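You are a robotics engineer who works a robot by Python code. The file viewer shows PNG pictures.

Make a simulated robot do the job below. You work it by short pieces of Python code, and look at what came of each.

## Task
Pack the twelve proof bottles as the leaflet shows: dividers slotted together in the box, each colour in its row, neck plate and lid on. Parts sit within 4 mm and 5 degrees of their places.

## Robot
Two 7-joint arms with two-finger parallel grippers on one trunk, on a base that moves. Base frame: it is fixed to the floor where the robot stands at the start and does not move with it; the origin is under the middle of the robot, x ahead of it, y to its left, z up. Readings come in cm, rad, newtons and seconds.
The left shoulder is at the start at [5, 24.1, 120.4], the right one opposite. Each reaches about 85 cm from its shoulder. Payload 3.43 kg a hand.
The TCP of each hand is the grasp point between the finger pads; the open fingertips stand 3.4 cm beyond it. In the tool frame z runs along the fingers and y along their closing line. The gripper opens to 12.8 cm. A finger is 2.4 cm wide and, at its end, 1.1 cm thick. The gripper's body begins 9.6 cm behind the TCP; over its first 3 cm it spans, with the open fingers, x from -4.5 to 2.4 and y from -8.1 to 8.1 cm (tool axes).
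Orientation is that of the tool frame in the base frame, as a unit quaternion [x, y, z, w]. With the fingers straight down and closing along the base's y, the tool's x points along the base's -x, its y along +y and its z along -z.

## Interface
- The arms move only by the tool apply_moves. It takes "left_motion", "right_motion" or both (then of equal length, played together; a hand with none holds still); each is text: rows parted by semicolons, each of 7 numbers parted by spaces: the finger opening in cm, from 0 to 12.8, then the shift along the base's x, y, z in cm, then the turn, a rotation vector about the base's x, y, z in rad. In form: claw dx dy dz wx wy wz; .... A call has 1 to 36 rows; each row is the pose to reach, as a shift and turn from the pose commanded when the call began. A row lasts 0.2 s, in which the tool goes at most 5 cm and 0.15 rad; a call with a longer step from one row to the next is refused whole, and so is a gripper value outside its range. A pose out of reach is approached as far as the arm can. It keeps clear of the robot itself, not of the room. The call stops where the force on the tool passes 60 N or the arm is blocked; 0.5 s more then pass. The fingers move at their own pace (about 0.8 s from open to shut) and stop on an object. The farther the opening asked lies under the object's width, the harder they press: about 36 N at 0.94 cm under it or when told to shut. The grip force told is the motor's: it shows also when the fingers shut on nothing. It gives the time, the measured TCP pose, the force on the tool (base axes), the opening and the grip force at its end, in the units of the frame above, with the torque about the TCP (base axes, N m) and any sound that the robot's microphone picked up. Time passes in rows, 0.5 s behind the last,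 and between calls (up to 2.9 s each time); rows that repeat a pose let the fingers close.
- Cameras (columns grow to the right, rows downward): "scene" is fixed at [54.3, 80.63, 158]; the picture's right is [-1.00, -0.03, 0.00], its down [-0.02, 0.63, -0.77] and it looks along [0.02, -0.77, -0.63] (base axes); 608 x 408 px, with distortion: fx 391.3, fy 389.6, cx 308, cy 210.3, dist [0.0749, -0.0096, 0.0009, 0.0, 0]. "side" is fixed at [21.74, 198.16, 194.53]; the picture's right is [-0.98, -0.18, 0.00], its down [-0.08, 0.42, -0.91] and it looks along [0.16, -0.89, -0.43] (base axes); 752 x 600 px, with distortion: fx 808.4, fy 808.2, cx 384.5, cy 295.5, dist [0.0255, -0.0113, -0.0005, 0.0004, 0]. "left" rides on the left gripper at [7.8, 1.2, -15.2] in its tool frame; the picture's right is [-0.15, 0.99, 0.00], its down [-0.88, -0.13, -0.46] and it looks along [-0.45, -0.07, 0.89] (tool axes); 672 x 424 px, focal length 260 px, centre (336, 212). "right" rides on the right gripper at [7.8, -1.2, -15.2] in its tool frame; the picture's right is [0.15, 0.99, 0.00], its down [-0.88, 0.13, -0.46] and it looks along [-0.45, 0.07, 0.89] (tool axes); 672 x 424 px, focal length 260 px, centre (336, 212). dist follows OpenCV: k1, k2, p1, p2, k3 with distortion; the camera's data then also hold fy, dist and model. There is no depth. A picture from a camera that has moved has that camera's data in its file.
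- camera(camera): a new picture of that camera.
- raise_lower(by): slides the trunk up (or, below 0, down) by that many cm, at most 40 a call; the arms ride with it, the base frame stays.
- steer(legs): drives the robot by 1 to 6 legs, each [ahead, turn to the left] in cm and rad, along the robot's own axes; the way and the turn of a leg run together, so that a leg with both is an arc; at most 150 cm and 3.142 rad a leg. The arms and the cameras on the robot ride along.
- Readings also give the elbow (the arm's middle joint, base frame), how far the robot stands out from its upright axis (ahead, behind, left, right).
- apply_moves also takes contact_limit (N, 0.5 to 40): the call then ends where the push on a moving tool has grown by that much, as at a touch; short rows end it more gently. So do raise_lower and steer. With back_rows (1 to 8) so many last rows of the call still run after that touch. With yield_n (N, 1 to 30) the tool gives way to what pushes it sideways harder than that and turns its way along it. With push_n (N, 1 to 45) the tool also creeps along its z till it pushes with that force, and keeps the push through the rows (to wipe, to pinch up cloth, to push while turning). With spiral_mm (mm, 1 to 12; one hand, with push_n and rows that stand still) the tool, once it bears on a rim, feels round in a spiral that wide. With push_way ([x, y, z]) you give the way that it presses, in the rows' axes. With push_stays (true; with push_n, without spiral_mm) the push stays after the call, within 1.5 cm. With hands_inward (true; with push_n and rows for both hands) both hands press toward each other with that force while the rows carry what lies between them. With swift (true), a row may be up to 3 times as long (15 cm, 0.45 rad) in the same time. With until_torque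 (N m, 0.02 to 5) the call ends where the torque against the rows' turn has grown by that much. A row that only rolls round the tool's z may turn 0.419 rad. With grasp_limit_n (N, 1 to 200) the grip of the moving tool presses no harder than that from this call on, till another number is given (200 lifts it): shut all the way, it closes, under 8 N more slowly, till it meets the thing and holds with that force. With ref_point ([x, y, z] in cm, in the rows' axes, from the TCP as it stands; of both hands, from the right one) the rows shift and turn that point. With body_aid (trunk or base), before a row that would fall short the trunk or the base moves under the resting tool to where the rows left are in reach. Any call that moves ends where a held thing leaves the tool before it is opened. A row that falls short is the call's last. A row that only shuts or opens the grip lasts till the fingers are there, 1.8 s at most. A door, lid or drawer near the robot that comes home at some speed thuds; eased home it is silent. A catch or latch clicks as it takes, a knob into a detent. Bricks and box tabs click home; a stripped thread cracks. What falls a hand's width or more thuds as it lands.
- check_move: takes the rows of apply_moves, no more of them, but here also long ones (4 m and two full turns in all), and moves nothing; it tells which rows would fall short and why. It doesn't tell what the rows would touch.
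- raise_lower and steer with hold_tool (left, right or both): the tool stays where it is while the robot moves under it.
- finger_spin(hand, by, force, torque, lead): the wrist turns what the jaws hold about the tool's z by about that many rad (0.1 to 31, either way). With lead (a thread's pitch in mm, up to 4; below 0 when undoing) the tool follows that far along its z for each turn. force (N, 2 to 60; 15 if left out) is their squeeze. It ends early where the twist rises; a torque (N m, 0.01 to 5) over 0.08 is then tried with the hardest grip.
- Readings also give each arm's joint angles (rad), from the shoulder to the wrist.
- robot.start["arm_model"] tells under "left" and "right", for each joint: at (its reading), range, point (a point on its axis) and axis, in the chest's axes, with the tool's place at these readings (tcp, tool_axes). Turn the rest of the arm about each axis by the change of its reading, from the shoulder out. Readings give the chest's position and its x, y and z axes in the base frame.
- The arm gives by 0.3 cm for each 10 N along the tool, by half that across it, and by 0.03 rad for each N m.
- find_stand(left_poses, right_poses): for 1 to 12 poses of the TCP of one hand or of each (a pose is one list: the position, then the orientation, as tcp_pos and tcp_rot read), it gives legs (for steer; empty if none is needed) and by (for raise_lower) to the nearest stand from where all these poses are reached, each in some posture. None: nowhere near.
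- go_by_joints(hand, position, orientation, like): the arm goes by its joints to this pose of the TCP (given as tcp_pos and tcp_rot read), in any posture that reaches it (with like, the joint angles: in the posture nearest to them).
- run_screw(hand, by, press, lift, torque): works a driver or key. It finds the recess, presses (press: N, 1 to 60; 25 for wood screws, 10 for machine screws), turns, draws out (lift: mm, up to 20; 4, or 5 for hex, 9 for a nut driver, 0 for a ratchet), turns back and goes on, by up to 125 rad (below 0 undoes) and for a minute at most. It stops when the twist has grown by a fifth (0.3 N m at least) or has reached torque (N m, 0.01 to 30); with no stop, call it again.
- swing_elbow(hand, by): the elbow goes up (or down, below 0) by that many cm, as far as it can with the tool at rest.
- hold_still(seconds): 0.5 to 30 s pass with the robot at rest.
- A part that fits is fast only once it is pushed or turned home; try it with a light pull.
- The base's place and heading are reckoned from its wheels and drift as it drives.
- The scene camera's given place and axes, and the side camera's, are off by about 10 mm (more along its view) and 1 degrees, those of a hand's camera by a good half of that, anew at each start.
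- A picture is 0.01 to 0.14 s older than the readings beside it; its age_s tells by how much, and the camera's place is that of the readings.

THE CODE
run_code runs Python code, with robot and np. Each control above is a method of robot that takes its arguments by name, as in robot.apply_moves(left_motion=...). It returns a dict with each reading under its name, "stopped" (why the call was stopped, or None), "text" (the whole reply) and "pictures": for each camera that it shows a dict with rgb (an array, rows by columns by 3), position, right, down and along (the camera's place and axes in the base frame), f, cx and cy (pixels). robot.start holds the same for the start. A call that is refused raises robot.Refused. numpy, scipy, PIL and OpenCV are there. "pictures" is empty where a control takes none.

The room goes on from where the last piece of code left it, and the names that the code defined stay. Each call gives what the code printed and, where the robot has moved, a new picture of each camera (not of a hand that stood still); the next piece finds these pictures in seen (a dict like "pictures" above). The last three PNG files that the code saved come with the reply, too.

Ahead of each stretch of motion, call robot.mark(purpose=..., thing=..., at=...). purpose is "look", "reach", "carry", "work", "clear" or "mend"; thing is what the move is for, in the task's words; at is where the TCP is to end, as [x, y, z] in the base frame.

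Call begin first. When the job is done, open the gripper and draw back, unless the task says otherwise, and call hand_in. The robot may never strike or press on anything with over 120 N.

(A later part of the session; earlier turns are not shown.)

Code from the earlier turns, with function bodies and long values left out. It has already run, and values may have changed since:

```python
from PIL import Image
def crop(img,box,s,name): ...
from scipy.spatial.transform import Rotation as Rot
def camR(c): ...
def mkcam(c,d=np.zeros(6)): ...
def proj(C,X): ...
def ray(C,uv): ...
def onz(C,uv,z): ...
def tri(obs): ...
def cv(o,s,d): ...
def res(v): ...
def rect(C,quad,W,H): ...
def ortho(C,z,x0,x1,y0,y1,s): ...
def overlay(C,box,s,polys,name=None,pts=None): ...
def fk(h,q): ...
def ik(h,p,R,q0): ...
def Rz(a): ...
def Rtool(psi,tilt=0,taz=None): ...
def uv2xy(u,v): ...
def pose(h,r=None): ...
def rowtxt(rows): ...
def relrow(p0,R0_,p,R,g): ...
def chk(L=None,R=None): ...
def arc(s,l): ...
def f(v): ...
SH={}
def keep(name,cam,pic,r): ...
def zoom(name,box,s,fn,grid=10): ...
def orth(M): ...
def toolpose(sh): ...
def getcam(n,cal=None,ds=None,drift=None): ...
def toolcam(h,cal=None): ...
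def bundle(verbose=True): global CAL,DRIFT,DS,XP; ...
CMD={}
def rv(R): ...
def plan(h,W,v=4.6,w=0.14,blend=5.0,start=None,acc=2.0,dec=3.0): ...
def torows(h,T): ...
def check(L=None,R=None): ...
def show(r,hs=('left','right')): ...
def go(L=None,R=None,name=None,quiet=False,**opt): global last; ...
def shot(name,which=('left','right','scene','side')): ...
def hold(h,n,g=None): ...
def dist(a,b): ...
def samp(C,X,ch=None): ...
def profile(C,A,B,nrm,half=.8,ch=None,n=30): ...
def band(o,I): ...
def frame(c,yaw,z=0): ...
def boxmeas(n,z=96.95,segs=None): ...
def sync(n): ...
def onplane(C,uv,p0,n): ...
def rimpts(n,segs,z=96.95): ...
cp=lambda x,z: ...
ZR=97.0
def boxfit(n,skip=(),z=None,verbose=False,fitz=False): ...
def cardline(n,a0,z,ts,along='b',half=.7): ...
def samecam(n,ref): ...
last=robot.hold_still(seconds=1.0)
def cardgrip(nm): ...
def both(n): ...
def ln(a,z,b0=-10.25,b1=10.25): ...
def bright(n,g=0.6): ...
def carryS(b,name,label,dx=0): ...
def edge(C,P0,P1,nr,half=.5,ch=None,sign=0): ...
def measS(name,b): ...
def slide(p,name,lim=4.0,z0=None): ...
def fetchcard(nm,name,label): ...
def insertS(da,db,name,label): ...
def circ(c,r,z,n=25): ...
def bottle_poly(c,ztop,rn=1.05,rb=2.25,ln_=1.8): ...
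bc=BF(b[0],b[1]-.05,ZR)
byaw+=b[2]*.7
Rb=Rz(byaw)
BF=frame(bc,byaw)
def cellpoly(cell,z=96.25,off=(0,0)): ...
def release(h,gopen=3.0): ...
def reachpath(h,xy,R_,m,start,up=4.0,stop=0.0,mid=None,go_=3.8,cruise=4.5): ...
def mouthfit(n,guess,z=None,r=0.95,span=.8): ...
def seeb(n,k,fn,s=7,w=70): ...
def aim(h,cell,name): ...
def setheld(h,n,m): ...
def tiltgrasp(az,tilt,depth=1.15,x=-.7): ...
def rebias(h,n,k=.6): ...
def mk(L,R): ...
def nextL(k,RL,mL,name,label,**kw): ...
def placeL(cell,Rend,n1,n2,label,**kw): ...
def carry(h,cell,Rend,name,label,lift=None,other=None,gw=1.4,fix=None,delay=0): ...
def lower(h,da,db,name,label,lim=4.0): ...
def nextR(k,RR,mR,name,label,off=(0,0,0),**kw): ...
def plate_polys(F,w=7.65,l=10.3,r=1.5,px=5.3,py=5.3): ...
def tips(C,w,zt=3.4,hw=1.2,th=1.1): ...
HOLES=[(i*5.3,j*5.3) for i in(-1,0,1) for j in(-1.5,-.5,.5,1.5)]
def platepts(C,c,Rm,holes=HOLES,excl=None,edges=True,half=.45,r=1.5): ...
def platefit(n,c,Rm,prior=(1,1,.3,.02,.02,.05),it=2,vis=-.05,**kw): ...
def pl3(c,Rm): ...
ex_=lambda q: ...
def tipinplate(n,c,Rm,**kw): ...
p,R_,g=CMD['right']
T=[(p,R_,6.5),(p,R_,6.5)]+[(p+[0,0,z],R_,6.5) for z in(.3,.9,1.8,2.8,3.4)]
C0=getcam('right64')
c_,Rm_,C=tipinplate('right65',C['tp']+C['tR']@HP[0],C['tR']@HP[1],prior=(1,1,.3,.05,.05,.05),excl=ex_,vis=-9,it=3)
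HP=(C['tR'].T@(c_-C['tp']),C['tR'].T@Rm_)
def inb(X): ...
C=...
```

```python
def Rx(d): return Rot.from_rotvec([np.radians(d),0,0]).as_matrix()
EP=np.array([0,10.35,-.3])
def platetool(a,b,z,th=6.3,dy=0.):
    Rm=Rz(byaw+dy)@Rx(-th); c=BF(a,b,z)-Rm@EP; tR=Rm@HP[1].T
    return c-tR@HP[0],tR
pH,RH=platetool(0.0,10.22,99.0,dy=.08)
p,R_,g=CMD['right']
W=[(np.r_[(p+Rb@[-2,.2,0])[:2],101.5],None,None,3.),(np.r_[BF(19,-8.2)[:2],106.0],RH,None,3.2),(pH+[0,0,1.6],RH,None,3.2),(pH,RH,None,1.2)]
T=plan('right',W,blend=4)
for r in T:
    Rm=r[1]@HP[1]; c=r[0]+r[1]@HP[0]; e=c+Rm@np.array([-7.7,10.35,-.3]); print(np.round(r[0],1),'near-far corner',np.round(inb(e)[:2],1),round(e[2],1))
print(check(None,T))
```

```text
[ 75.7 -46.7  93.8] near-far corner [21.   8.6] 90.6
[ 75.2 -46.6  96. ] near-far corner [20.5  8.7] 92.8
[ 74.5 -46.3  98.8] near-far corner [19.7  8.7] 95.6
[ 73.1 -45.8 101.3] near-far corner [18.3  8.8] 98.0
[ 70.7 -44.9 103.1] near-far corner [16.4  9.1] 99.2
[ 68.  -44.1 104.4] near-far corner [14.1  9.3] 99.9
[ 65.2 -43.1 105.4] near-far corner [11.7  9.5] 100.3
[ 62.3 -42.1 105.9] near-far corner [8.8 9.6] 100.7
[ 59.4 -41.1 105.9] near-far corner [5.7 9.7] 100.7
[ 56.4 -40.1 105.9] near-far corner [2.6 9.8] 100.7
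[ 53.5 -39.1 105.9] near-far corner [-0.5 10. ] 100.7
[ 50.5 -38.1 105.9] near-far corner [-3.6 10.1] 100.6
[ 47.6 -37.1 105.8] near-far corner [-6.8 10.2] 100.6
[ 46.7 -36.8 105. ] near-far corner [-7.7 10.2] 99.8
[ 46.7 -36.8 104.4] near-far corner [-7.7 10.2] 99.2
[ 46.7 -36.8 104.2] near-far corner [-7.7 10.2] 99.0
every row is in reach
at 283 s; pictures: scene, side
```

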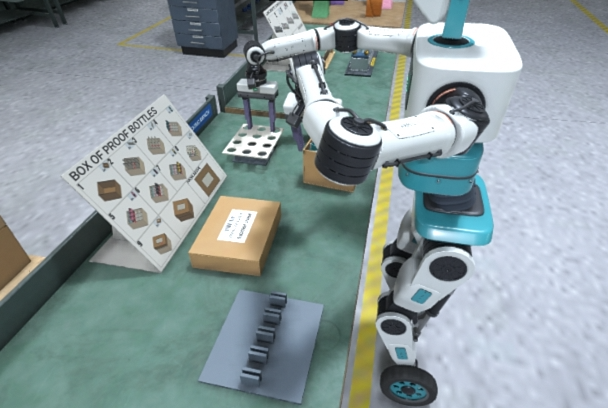

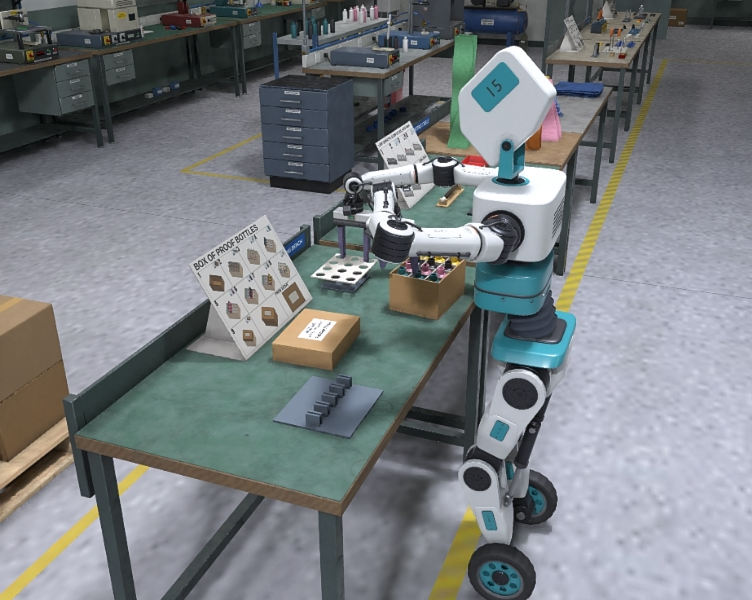

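```python
go(None,T,name='66')
def plate_in_box(n,n2=None,ov=True):
    global HP
    C=getcam(n)
    c_,Rm_=platefit(n,C['tp']+C['tR']@HP[0],C['tR']@HP[1],prior=(.1,.1,.1,.01,.01,.01),excl=ex_,vis=-9,it=2)
    print(' in hand',C['tR'].T@(c_-C['tp']),np.degrees(rv(C['tR'].T@Rm_@Rtool(90))))
    e=c_+Rm_@EP; print(' far edge',inb(e)[:2],e[2],'centre',inb(c_)[:2],'rot',np.degrees(rv(Rb.T@Rm_)))
    print(' box',boxfit(n))
    return c_,Rm_
c_,Rm_=plate_in_box('right66')
def rimpoly(da=0,db=-.1,dy=0,wa=7.78,wb=10.42,t=.4):
    F=frame(BF(da,db,0),byaw+dy,ZR)
    return [([F(-wa-k,-wb-k),F(wa+k,-wb-k),F(wa+k,wb+k),F(-wa-k,wb+k),F(-wa-k,-wb-k)],'cyan') for k in(0,t)]
pp=lambda c,Rm: plate_polys(pl3(c,Rm),w=7.7,l=10.35,r=1.54)
overlay(getcam('right66'),(180,0,520,260),3.5,pp(c_,Rm_)+rimpoly(),'a.png')
overlay(getcam('left66'),(260,160,430,280),7,pp(c_,Rm_)+rimpoly(.1),'b.png')
```

```text
t 286.6 stopped: None
  right [ 46.94 -36.57 104.24] err [0.23 0.24 0.03] [ 0.07  0.01 -0.43] F [0.0, 0.0, 0.1] M [-0.03, 0.01, -0.01] w 7.27 27.9 q [1.906, 0.752, -1.676, 2.257, -1.295, 1.625, 0.031]
  | right joints allow a turn about the tool's z of: [3.316, -2.967]
right66 n 191 rms 0.009426050939102728 dims [0.04 0.02 0.04]
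 in hand [ 7.86 -0.    2.89] [-0.27 -0.07 -0.16]
 far edge [ 0.22 10.48] 99.09015639529123 centre [0.17 0.23] rot [-6.37 -0.07 -0.26]
 box (array([ 0.  , -0.06, -0.09]), {'near': 0, 'far': 0, 'right': 3, 'left': 0})
at 287 s; pictures: scene, right, side, a.png, b.png
```

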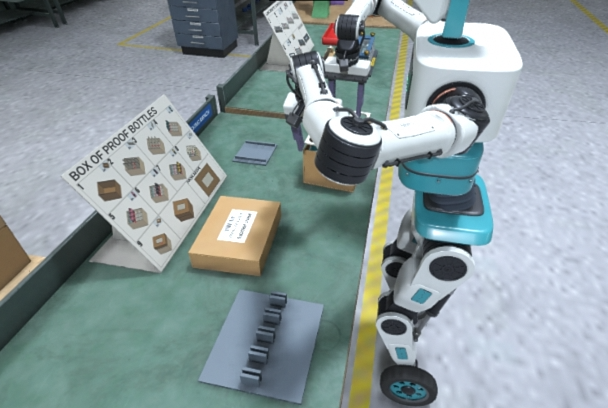

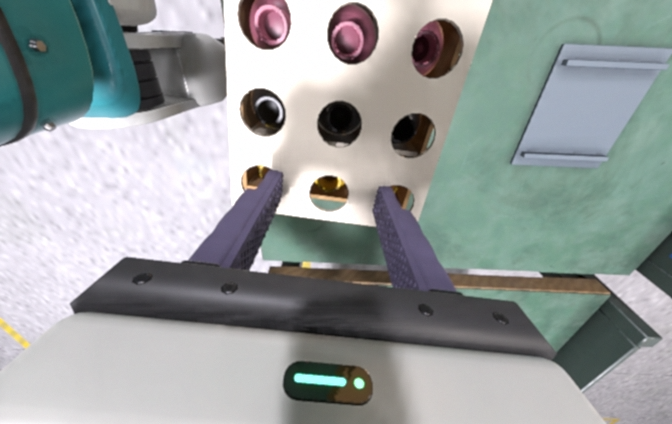

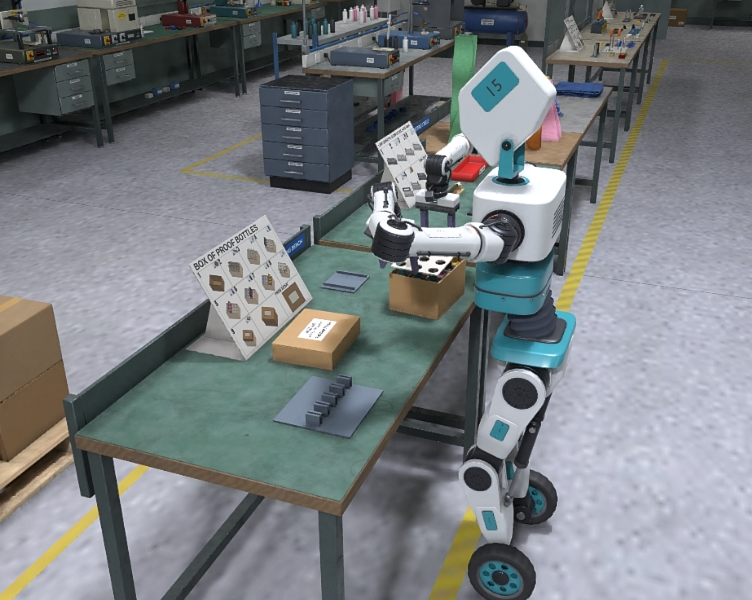

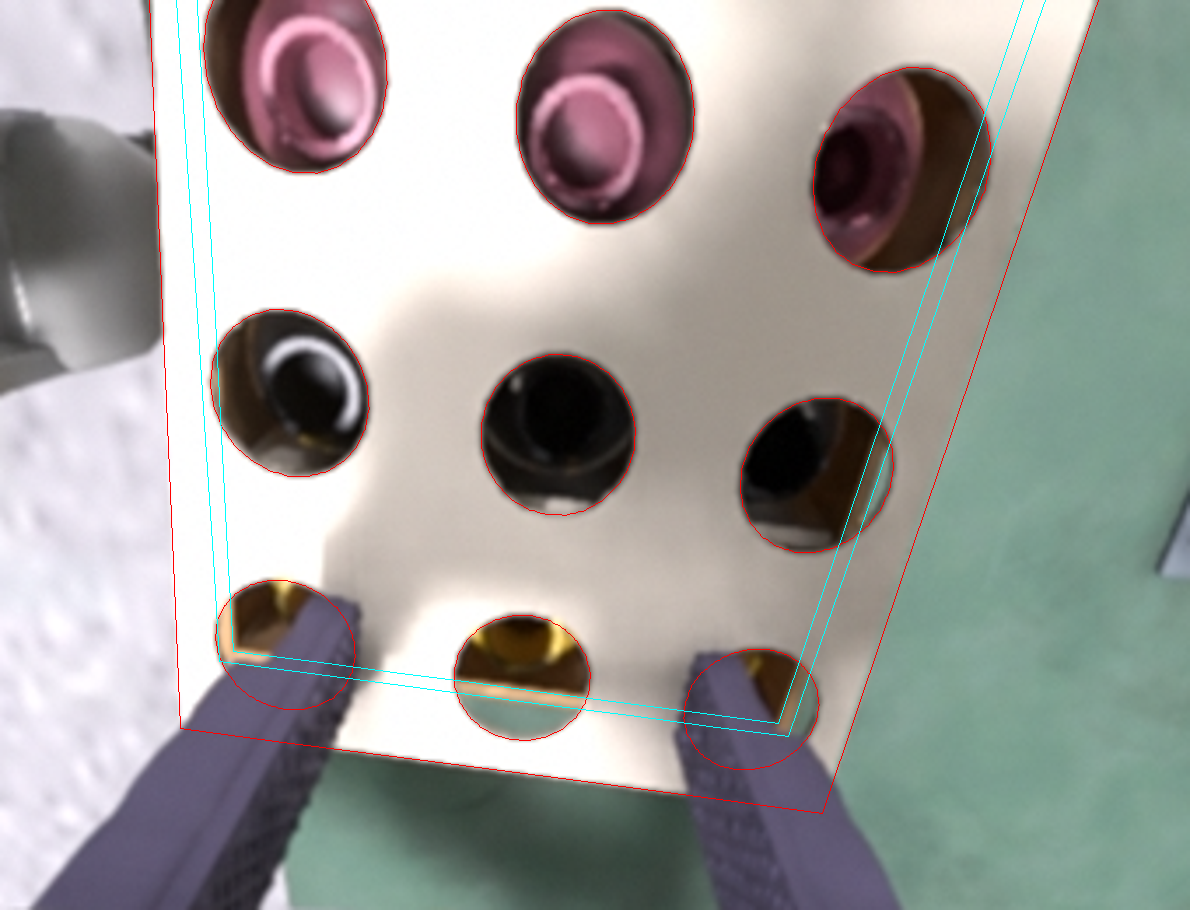

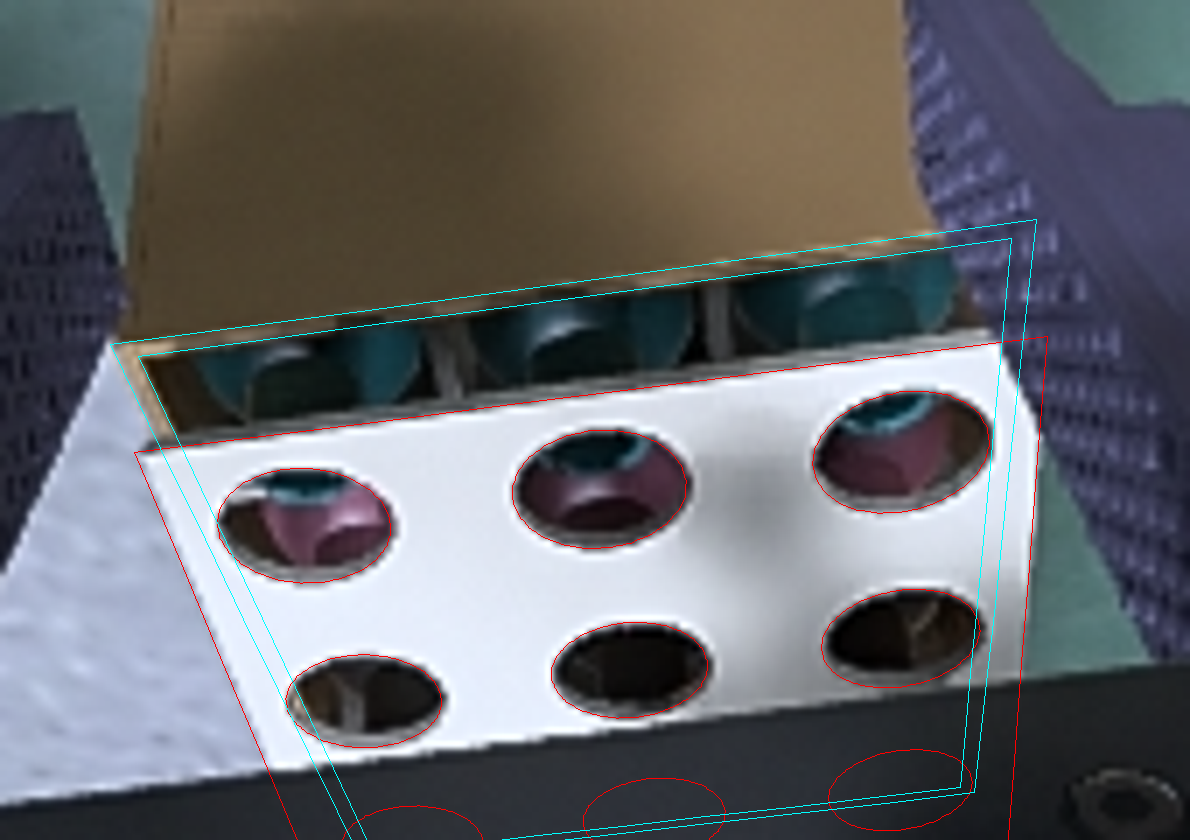

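```python
p,R_,g=CMD['right']
R2=Rz(.2)@R_
q=p+Rb@[-.13,-.2,0]
T=[(q+[0,0,-z],R2,g) for z in(.2,.5,.8,1.1,1.4,1.7)]
go(None,T,name='67',contact_limit=2.5)
c_,Rm_=plate_in_box('right67')
cl,Rl=platefit('left67',c_,Rm_,prior=(.3,.3,.1,.005,.005,.01),holes=[h for h in HOLES if h[1]>0],excl=lambda q:q[1]<0 or (q[0]>6 and q[1]>8.5))
print('left: far edge',inb(cl+Rl@EP)[:2],(cl+Rl@EP)[2],np.degrees(rv(Rb.T@Rl)),boxfit('left67'))
overlay(getcam('right67'),(180,0,520,260),3.5,pp(c_,Rm_)+rimpoly(),'a.png')
overlay(getcam('left67'),(260,160,430,280),7,pp(cl,Rl)+rimpoly(.1),'b.png')
```

```text
t 288.3 stopped: None
  right [ 46.53 -37.07 102.51] err [ 0.01 -0.11 -0.  ] [ 0.24  0.02 -0.13] F [-0.1, 0.1, -0.6] M [-0.02, 0.05, 0.0] w 7.27 28.2 q [1.871, 0.771, -1.7, 2.286, -1.347, 1.604, 0.031]
  | right joints allow a turn about the tool's z of: [2.967, -2.967]
right67 n 180 rms 0.009914957473603825 dims [0.04 0.03 0.05]
 in hand [ 7.86 -0.    2.9 ] [-0.24 -0.09 -0.16]
 far edge [-0.12  9.99] 97.39904074635221 centre [-0.08 -0.27] rot [-6.22 -0.02  0.18]
 box (array([ 0.  , -0.01,  0.  ]), {'near': 0, 'far': 0, 'right': 1, 'left': 0})
left67 n 85 rms 0.01876617884656906 dims [ 0.07 -0.01  0.  ]
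left: far edge [-0.15  9.91] 97.37023273634992 [-7.13 -0.14  0.3 ] (array([ 0.06, -0.12,  0.22]), {'near': 1, 'far': 0, 'right': 0, 'left': 9})
at 288 s; pictures: scene, right, side, a.png, b.png
```

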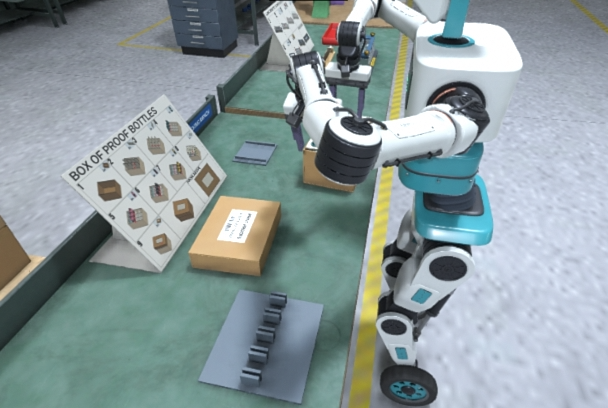

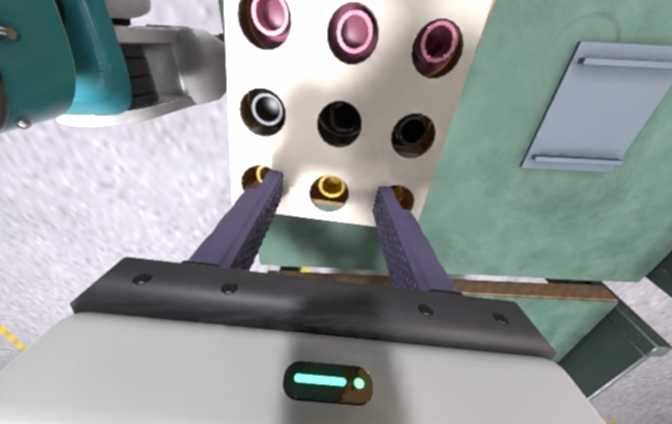

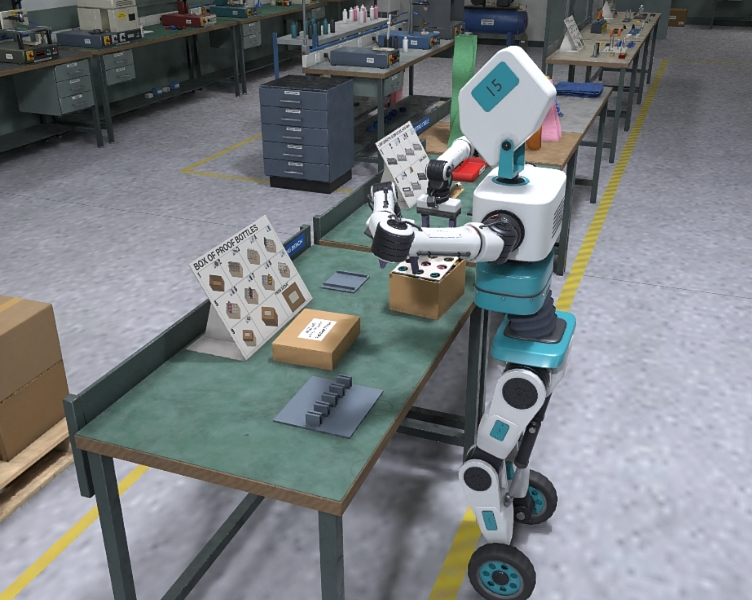

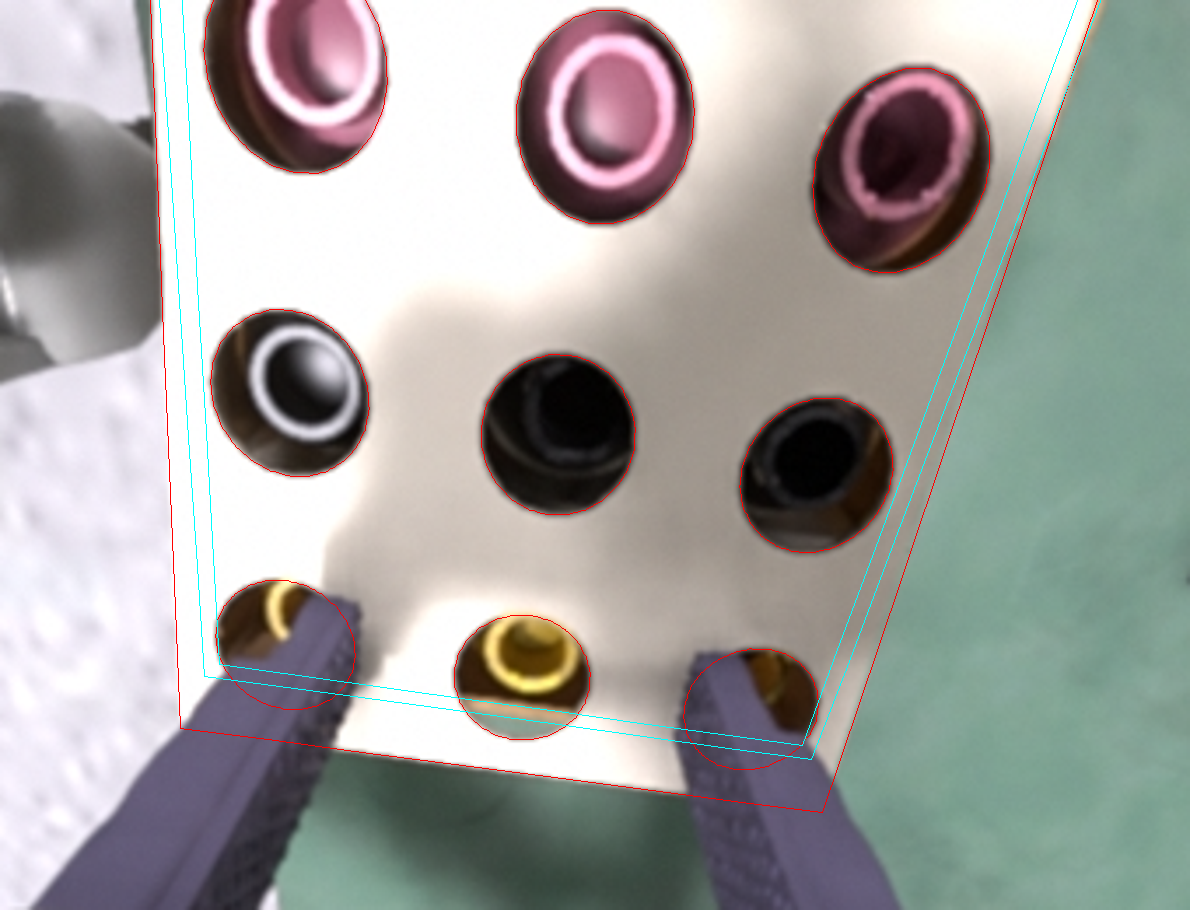

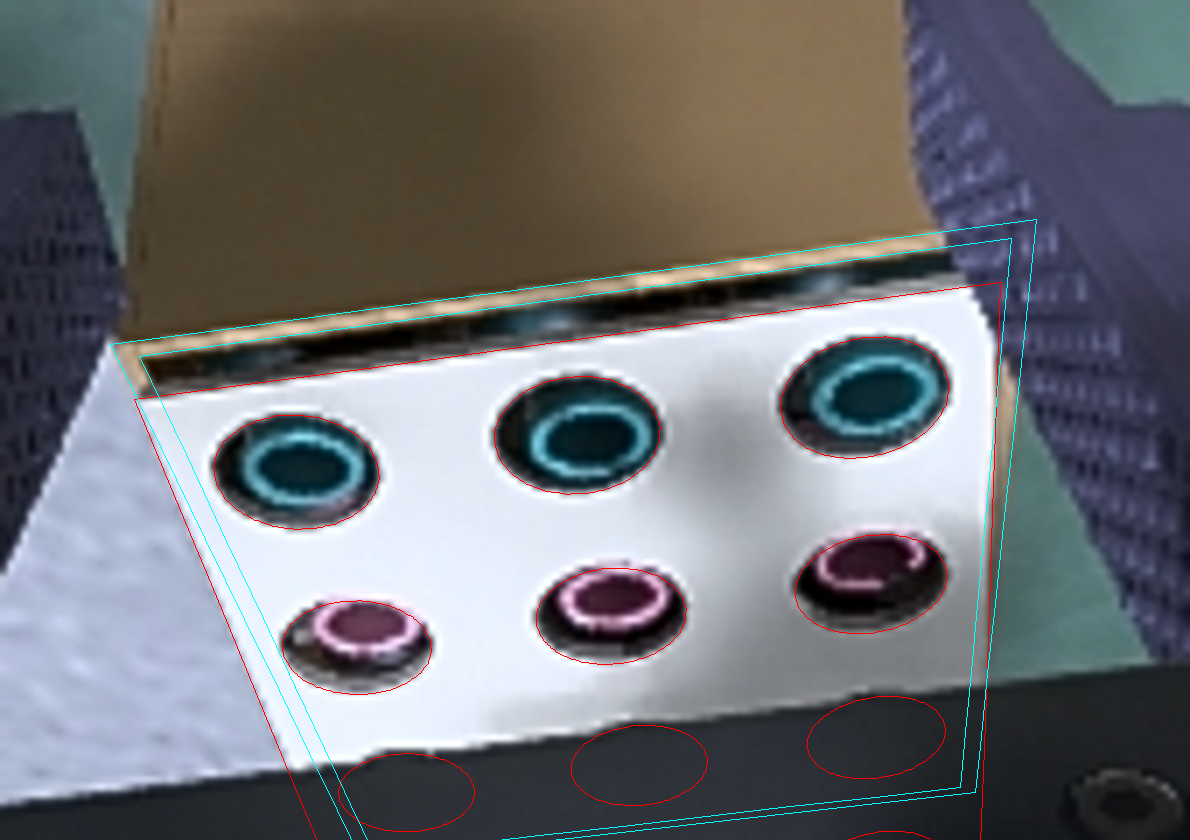

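```python
p,R_,g=CMD['right']
q=p+Rb@[.15,.2,-.15]
go(None,[((p+q)/2,R_,g),(q,R_,g)],name='68',contact_limit=2.5)
def both(n):
    c_,Rm_=plate_in_box('right'+n)
    cl,Rl=platefit('left'+n,c_,Rm_,prior=(.3,.3,.03,.001,.003,.01),holes=[h for h in HOLES if h[1]>5],excl=lambda q:q[1]<0 or (q[0]>6 and q[1]>8.5))
    print('left: far edge',inb(cl+Rl@EP)[:2],(cl+Rl@EP)[2],np.degrees(rv(Rb.T@Rl)),boxfit('left'+n))
    overlay(getcam('right'+n),(180,0,520,260),3.5,pp(c_,Rm_)+rimpoly(),'a.png')
    overlay(getcam('left'+n),(265,180,420,270),8,pp(cl,Rl)[:1]+rimpoly(.1,-.12,.15),'b.png')
    zoom('left'+n,(265,180,420,270),8,'c.png')
    return c_,Rm_,cl,Rl
c_,Rm_,cl,Rl=both('68')
```

```text
t 289.1 stopped: None
  right [ 46.76 -36.92 102.33] err [ 0.03 -0.11 -0.03] [ 0.24  0.02 -0.13] F [-0.3, 0.1, 0.1] M [-0.01, 0.02, -0.02] w 7.27 27.8 q [1.866, 0.761, -1.702, 2.278, -1.354, 1.6, 0.033]
  | right joints allow a turn about the tool's z of: [2.967, -2.967]
right68 n 174 rms 0.007603414537066152 dims [0.04 0.04 0.08]
 in hand [ 7.86 -0.    2.9 ] [-0.26  0.15 -0.18]
 far edge [-0.   10.17] 97.29367837738431 centre [ 0.04 -0.09] rot [-6.05 -0.01  0.23]
Traceback (most recent call last):
  File "code90", line 5, in both
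    c_,Rm_=plate_in_box('right'+n)
           ~~~~~~~~~~~~^^^^^^^^^^^
  File "code88", line 8, in plate_in_box
    print(' box',boxfit(n))
                 ~~~~~~^^^
  File "code22", line 18, in boxfit
    s=least_squares(lambda v:np.r_[(A[:,:k]@v-y)/.03,v/np.array([1,1,.1,.3])[:k]],np.zeros(k),loss='cauchy')
  File "code22", line 18, in <lambda>
    s=least_squares(lambda v:np.r_[(A[:,:k]@v-y)/.03,v/np.array([1,1,.1,.3])[:k]],np.zeros(k),loss='cauchy')
                                    ~^^^^^^
IndexError: too many indices for array: array is 1-dimensional, but 2 were indexed
at 289 s; pictures: scene, side
```

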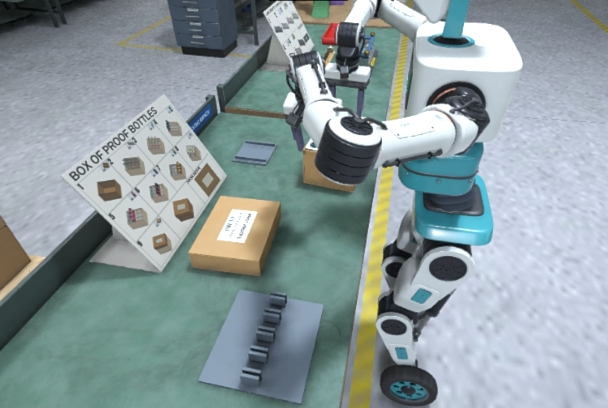

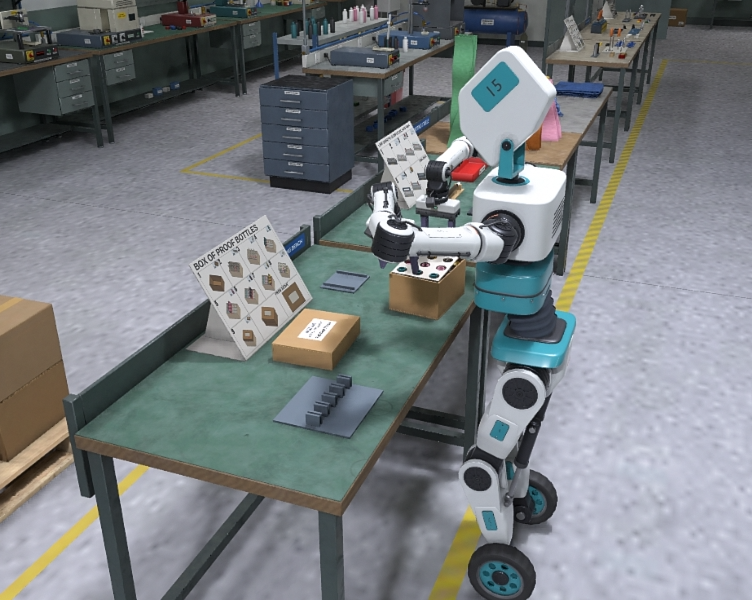

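```python
def plate_in_box(n):
    C=getcam(n)
    c_,Rm_=platefit(n,C['tp']+C['tR']@HP[0],C['tR']@HP[1],prior=(.1,.1,.1,.01,.01,.01),excl=ex_,vis=-9,it=2)
    print(' in hand',C['tR'].T@(c_-C['tp']),np.degrees(rv(C['tR'].T@Rm_@Rtool(90))))
    e=c_+Rm_@EP; print(' far edge',inb(e)[:2],e[2],'centre',inb(c_)[:2],'rot',np.degrees(rv(Rb.T@Rm_)))
    return c_,Rm_
c_,Rm_,cl,Rl=both('68')
```

```text
right68 n 174 rms 0.007603414537066152 dims [0.04 0.04 0.08]
 in hand [ 7.86 -0.    2.9 ] [-0.26  0.15 -0.18]
 far edge [-0.   10.17] 97.29367837738431 centre [ 0.04 -0.09] rot [-6.05 -0.01  0.23]
left68 n 52 rms 0.013686013444202567 dims [ 0.05 -0.    0.  ]
left: far edge [ 0.03 10.27] 97.24286885750823 [-6.08 -0.02  0.36] (array([ 0.  , -0.12,  0.25]), {'near': 0, 'far': 0, 'right': 0, 'left': 9})
at 289 s; pictures: a.png, b.png, c.png
```

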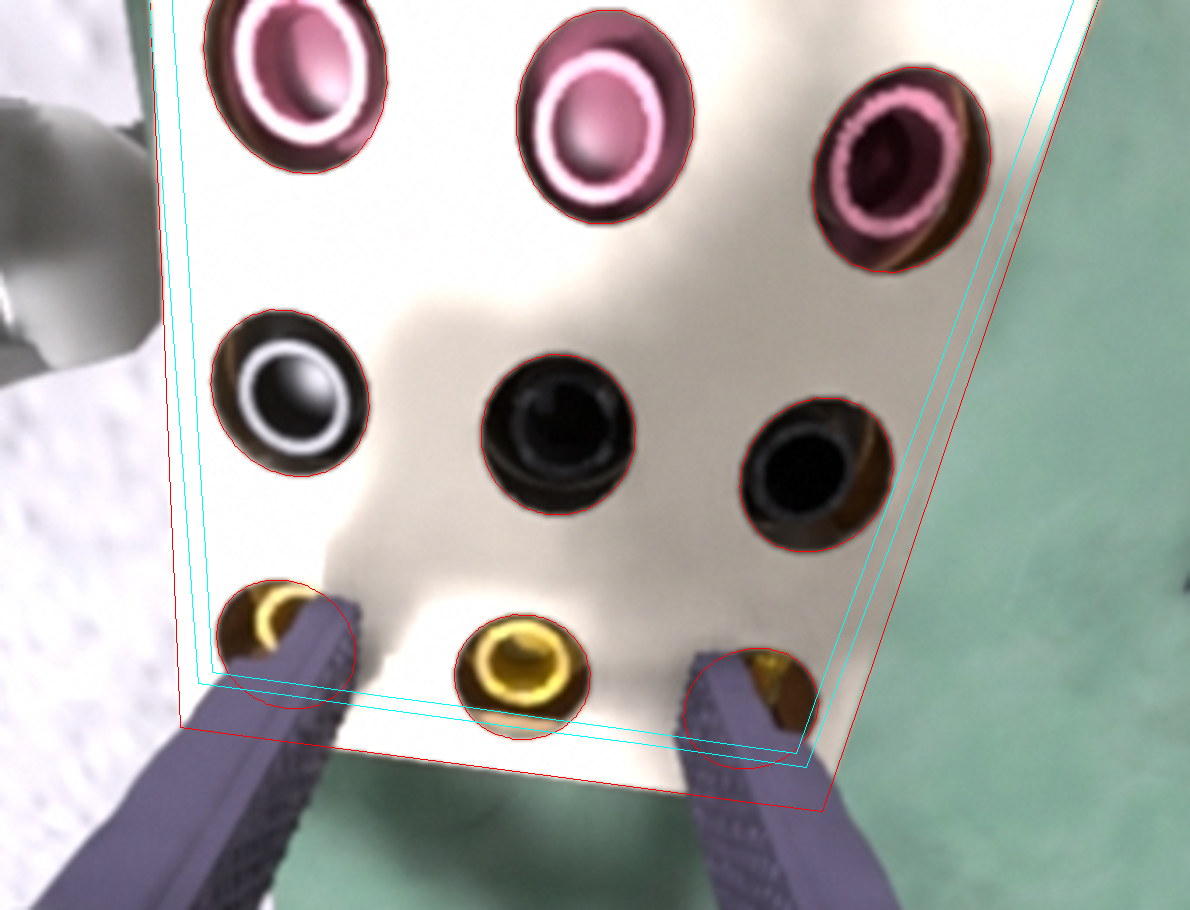

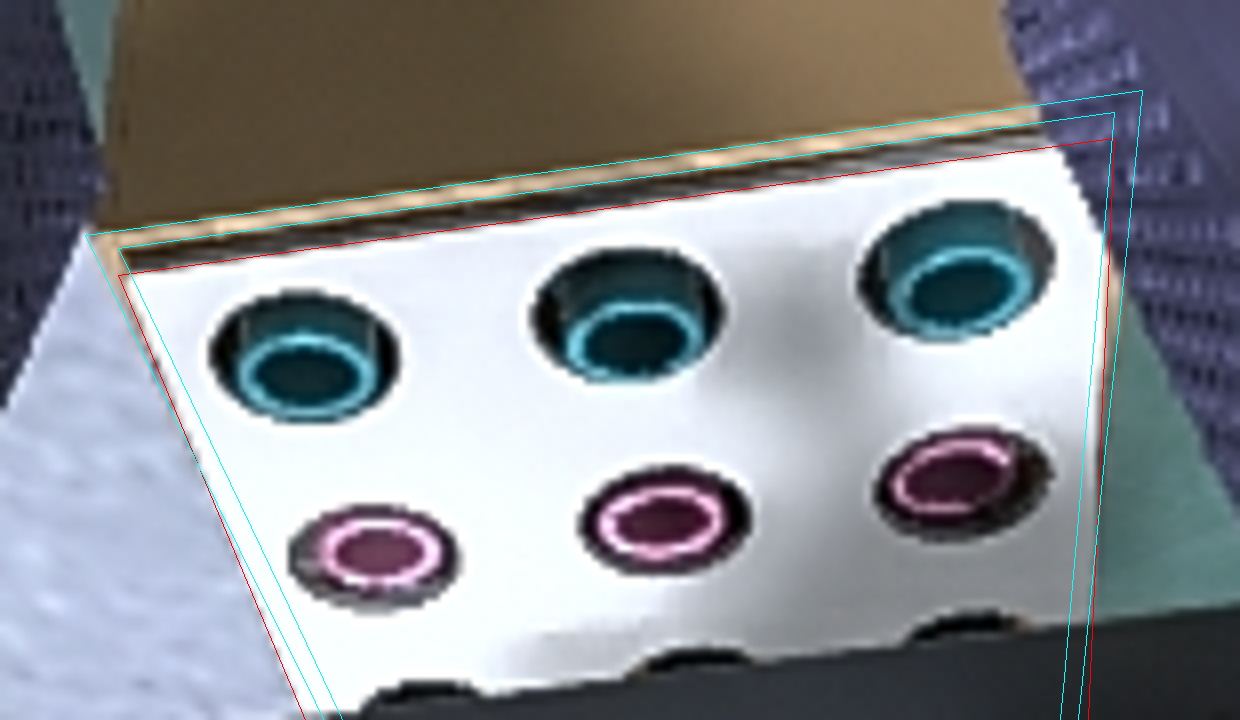

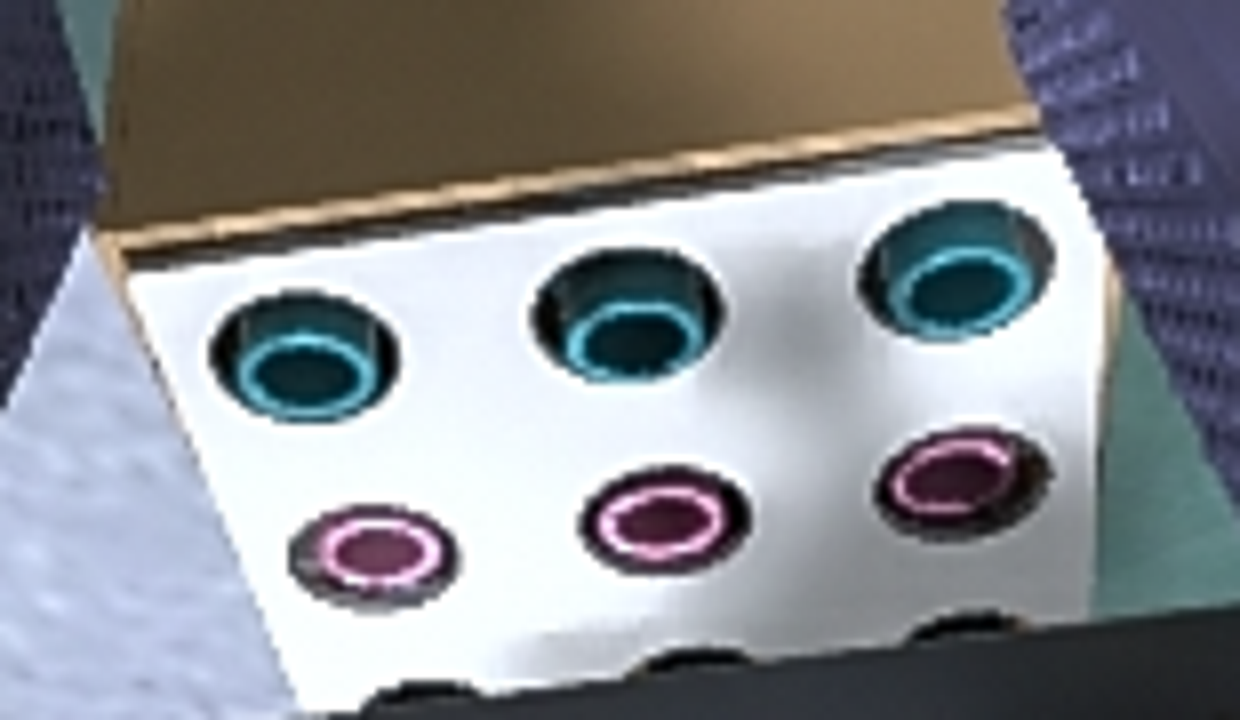

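```python
p,R_,g=CMD['right']
q=p+Rb@[.02,0,0]
go(None,[(q+[0,0,-z],R_,g) for z in(.15,.3,.45,.62)],name='69',contact_limit=2.0)
c_,Rm_,cl,Rl=both('69')
```

```text
t 290.6 stopped: stopped in row 4 (right hand): the force on the tool changed by as much as was asked; the commanded pose now lies on the row's line, as far along as the tool got
  right [ 46.79 -36.83 101.86] err [0. 0. 0.] [0.24 0.03 0.03] F [-1.0, 0.7, 0.7] M [-0.02, -0.01, 0.02] w 7.27 27.0 q [1.855, 0.759, -1.709, 2.279, -1.368, 1.593, 0.033]
  | right joints allow a turn about the tool's z of: [2.967, -2.967]
  | stopped in row 4 (right hand): the force on the tool changed by as much as was asked; the commanded pose now lies on the row's line, as far along as the tool got
right69 n 164 rms 0.006911328663500241 dims [0.04 0.04 0.1 ]
 in hand [ 7.85 -0.    2.89] [-0.12  0.39 -0.18]
 far edge [ 0.02 10.22] 96.80126988700555 centre [ 0.08 -0.05] rot [-5.78  0.04  0.34]
left69 n 52 rms 0.013088673968030248 dims [0.06 0.   0.  ]
Traceback (most recent call last):
  File "code92", line 4, in <module>
    c_,Rm_,cl,Rl=both('69')
                 ~~~~^^^^^^
  File "code90", line 7, in both
    print('left: far edge',inb(cl+Rl@EP)[:2],(cl+Rl@EP)[2],np.degrees(rv(Rb.T@Rl)),boxfit('left'+n))
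                                                                                   ~~~~~~^^^^^^^^^^
  File "code22", line 18, in boxfit
    s=least_squares(lambda v:np.r_[(A[:,:k]@v-y)/.03,v/np.array([1,1,.1,.3])[:k]],np.zeros(k),loss='cauchy')
  File "code22", line 18, in <lambda>
    s=least_squares(lambda v:np.r_[(A[:,:k]@v-y)/.03,v/np.array([1,1,.1,.3])[:k]],np.zeros(k),loss='cauchy')
                                    ~^^^^^^
IndexError: too many indices for array: array is 1-dimensional, but 2 were indexed
at 291 s; pictures: scene, right, side
```

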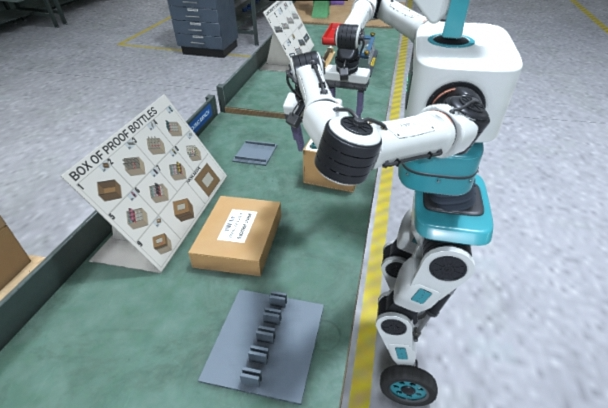

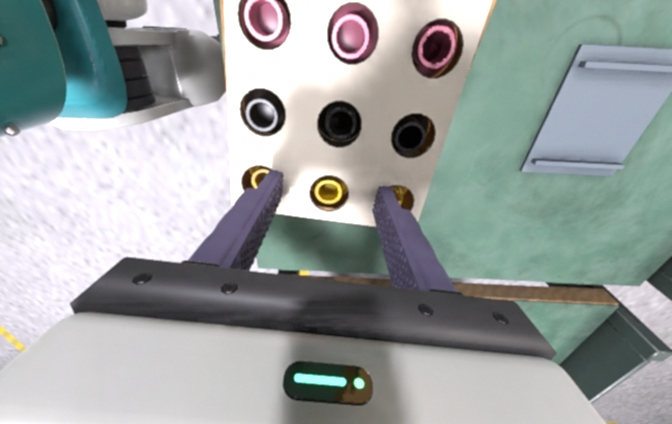

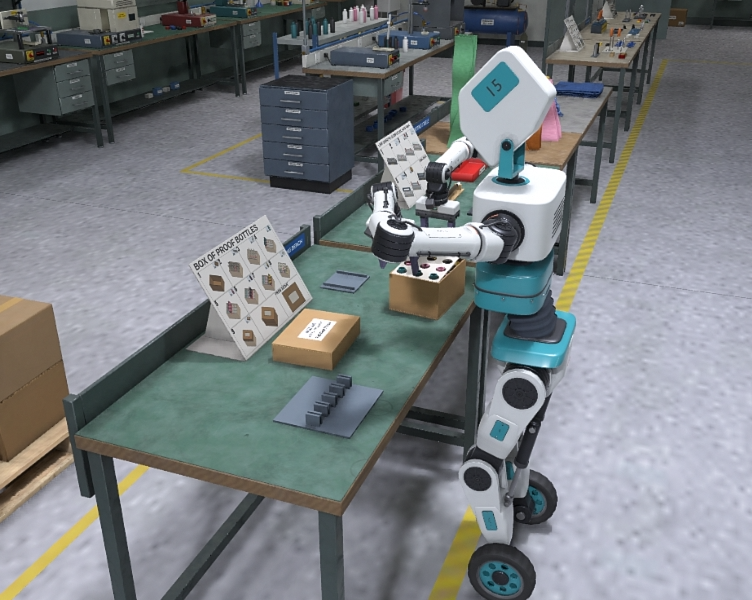

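```python
def both(n):
    c_,Rm_=plate_in_box('right'+n)
    cl,Rl=platefit('left'+n,c_,Rm_,prior=(.3,.3,.03,.001,.003,.01),holes=[h for h in HOLES if h[1]>5],excl=lambda q:q[1]<0 or (q[0]>6 and q[1]>8.5))
    print('left: far edge',inb(cl+Rl@EP)[:2],(cl+Rl@EP)[2],np.degrees(rv(Rb.T@Rl)))
    overlay(getcam('right'+n),(180,0,520,260),3.5,pp(c_,Rm_)+rimpoly(),'a.png')
    overlay(getcam('left'+n),(265,180,420,270),8,pp(cl,Rl)[:1]+rimpoly(.1,-.12,.15),'b.png')
    zoom('left'+n,(265,180,420,270),8,'c.png')
    return c_,Rm_,cl,Rl
c_,Rm_,cl,Rl=both('69')
r=robot.hold_still(seconds=0.5) if False else None
print(last['text'][:1500])
```

```text
right69 n 164 rms 0.006911328663500241 dims [0.04 0.04 0.1 ]
 in hand [ 7.85 -0.    2.89] [-0.12  0.39 -0.18]
 far edge [ 0.02 10.22] 96.80126988700555 centre [ 0.08 -0.05] rot [-5.78  0.04  0.34]
left69 n 52 rms 0.013088673968030248 dims [0.06 0.   0.  ]
left: far edge [ 0.07 10.27] 96.77444600365088 [-5.8   0.07  0.39]
time: 290.6
left_tcp_pos: [55.23, -8.93, 106.94]
left_tcp_rot: [0.787, 0.587, -0.153, 0.115]
left_ft_force: [0.2, -0.9, -0.4]
left_moment: [0.01, -0.01, -0.02]
left_gripper_width: 8.96
left_grasp_force: 0.1
left_joint angles: [1.908, 0.951, -1.674, 2.171, 2.005, -1.26, -0.489]
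left_elbow: [50.57, 28.56, 127.4]
right_tcp_pos: [46.79, -36.83, 101.86]
right_tcp_rot: [0.801, 0.596, -0.044, 0.031]
right_ft_force: [-1.0, 0.7, 0.7]
right_moment: [-0.02, -0.01, 0.02]
right_gripper_width: 7.27
right_grasp_force: 27.0
right_joint angles: [1.855, 0.759, -1.709, 2.279, -1.368, 1.593, 0.033]
right_elbow: [38.12, -62.82, 127.46]
right joints allow a turn about the tool's z of: [2.967, -2.967]
trunk travel left (down, up): [-38.3, 1.9]
robot x, y, heading: [19.01, -14.08, -0.182]
stands out: [42.2, 28.0, 54.3, 50.2]
chest position: [18.72, -14.38, 121.17]
chest axes: [[0.9831, -0.1829, 0.0001], [0.1829, 0.9831, 0.0], [-0.0001, 0.0, 1.0]]
stopped in row 4 (right hand): the force on the tool changed by as much as was asked; the commanded pose now lies on the row's line, as far along as the tool got
at 291 s; pictures: a.png, b.png, c.png
```

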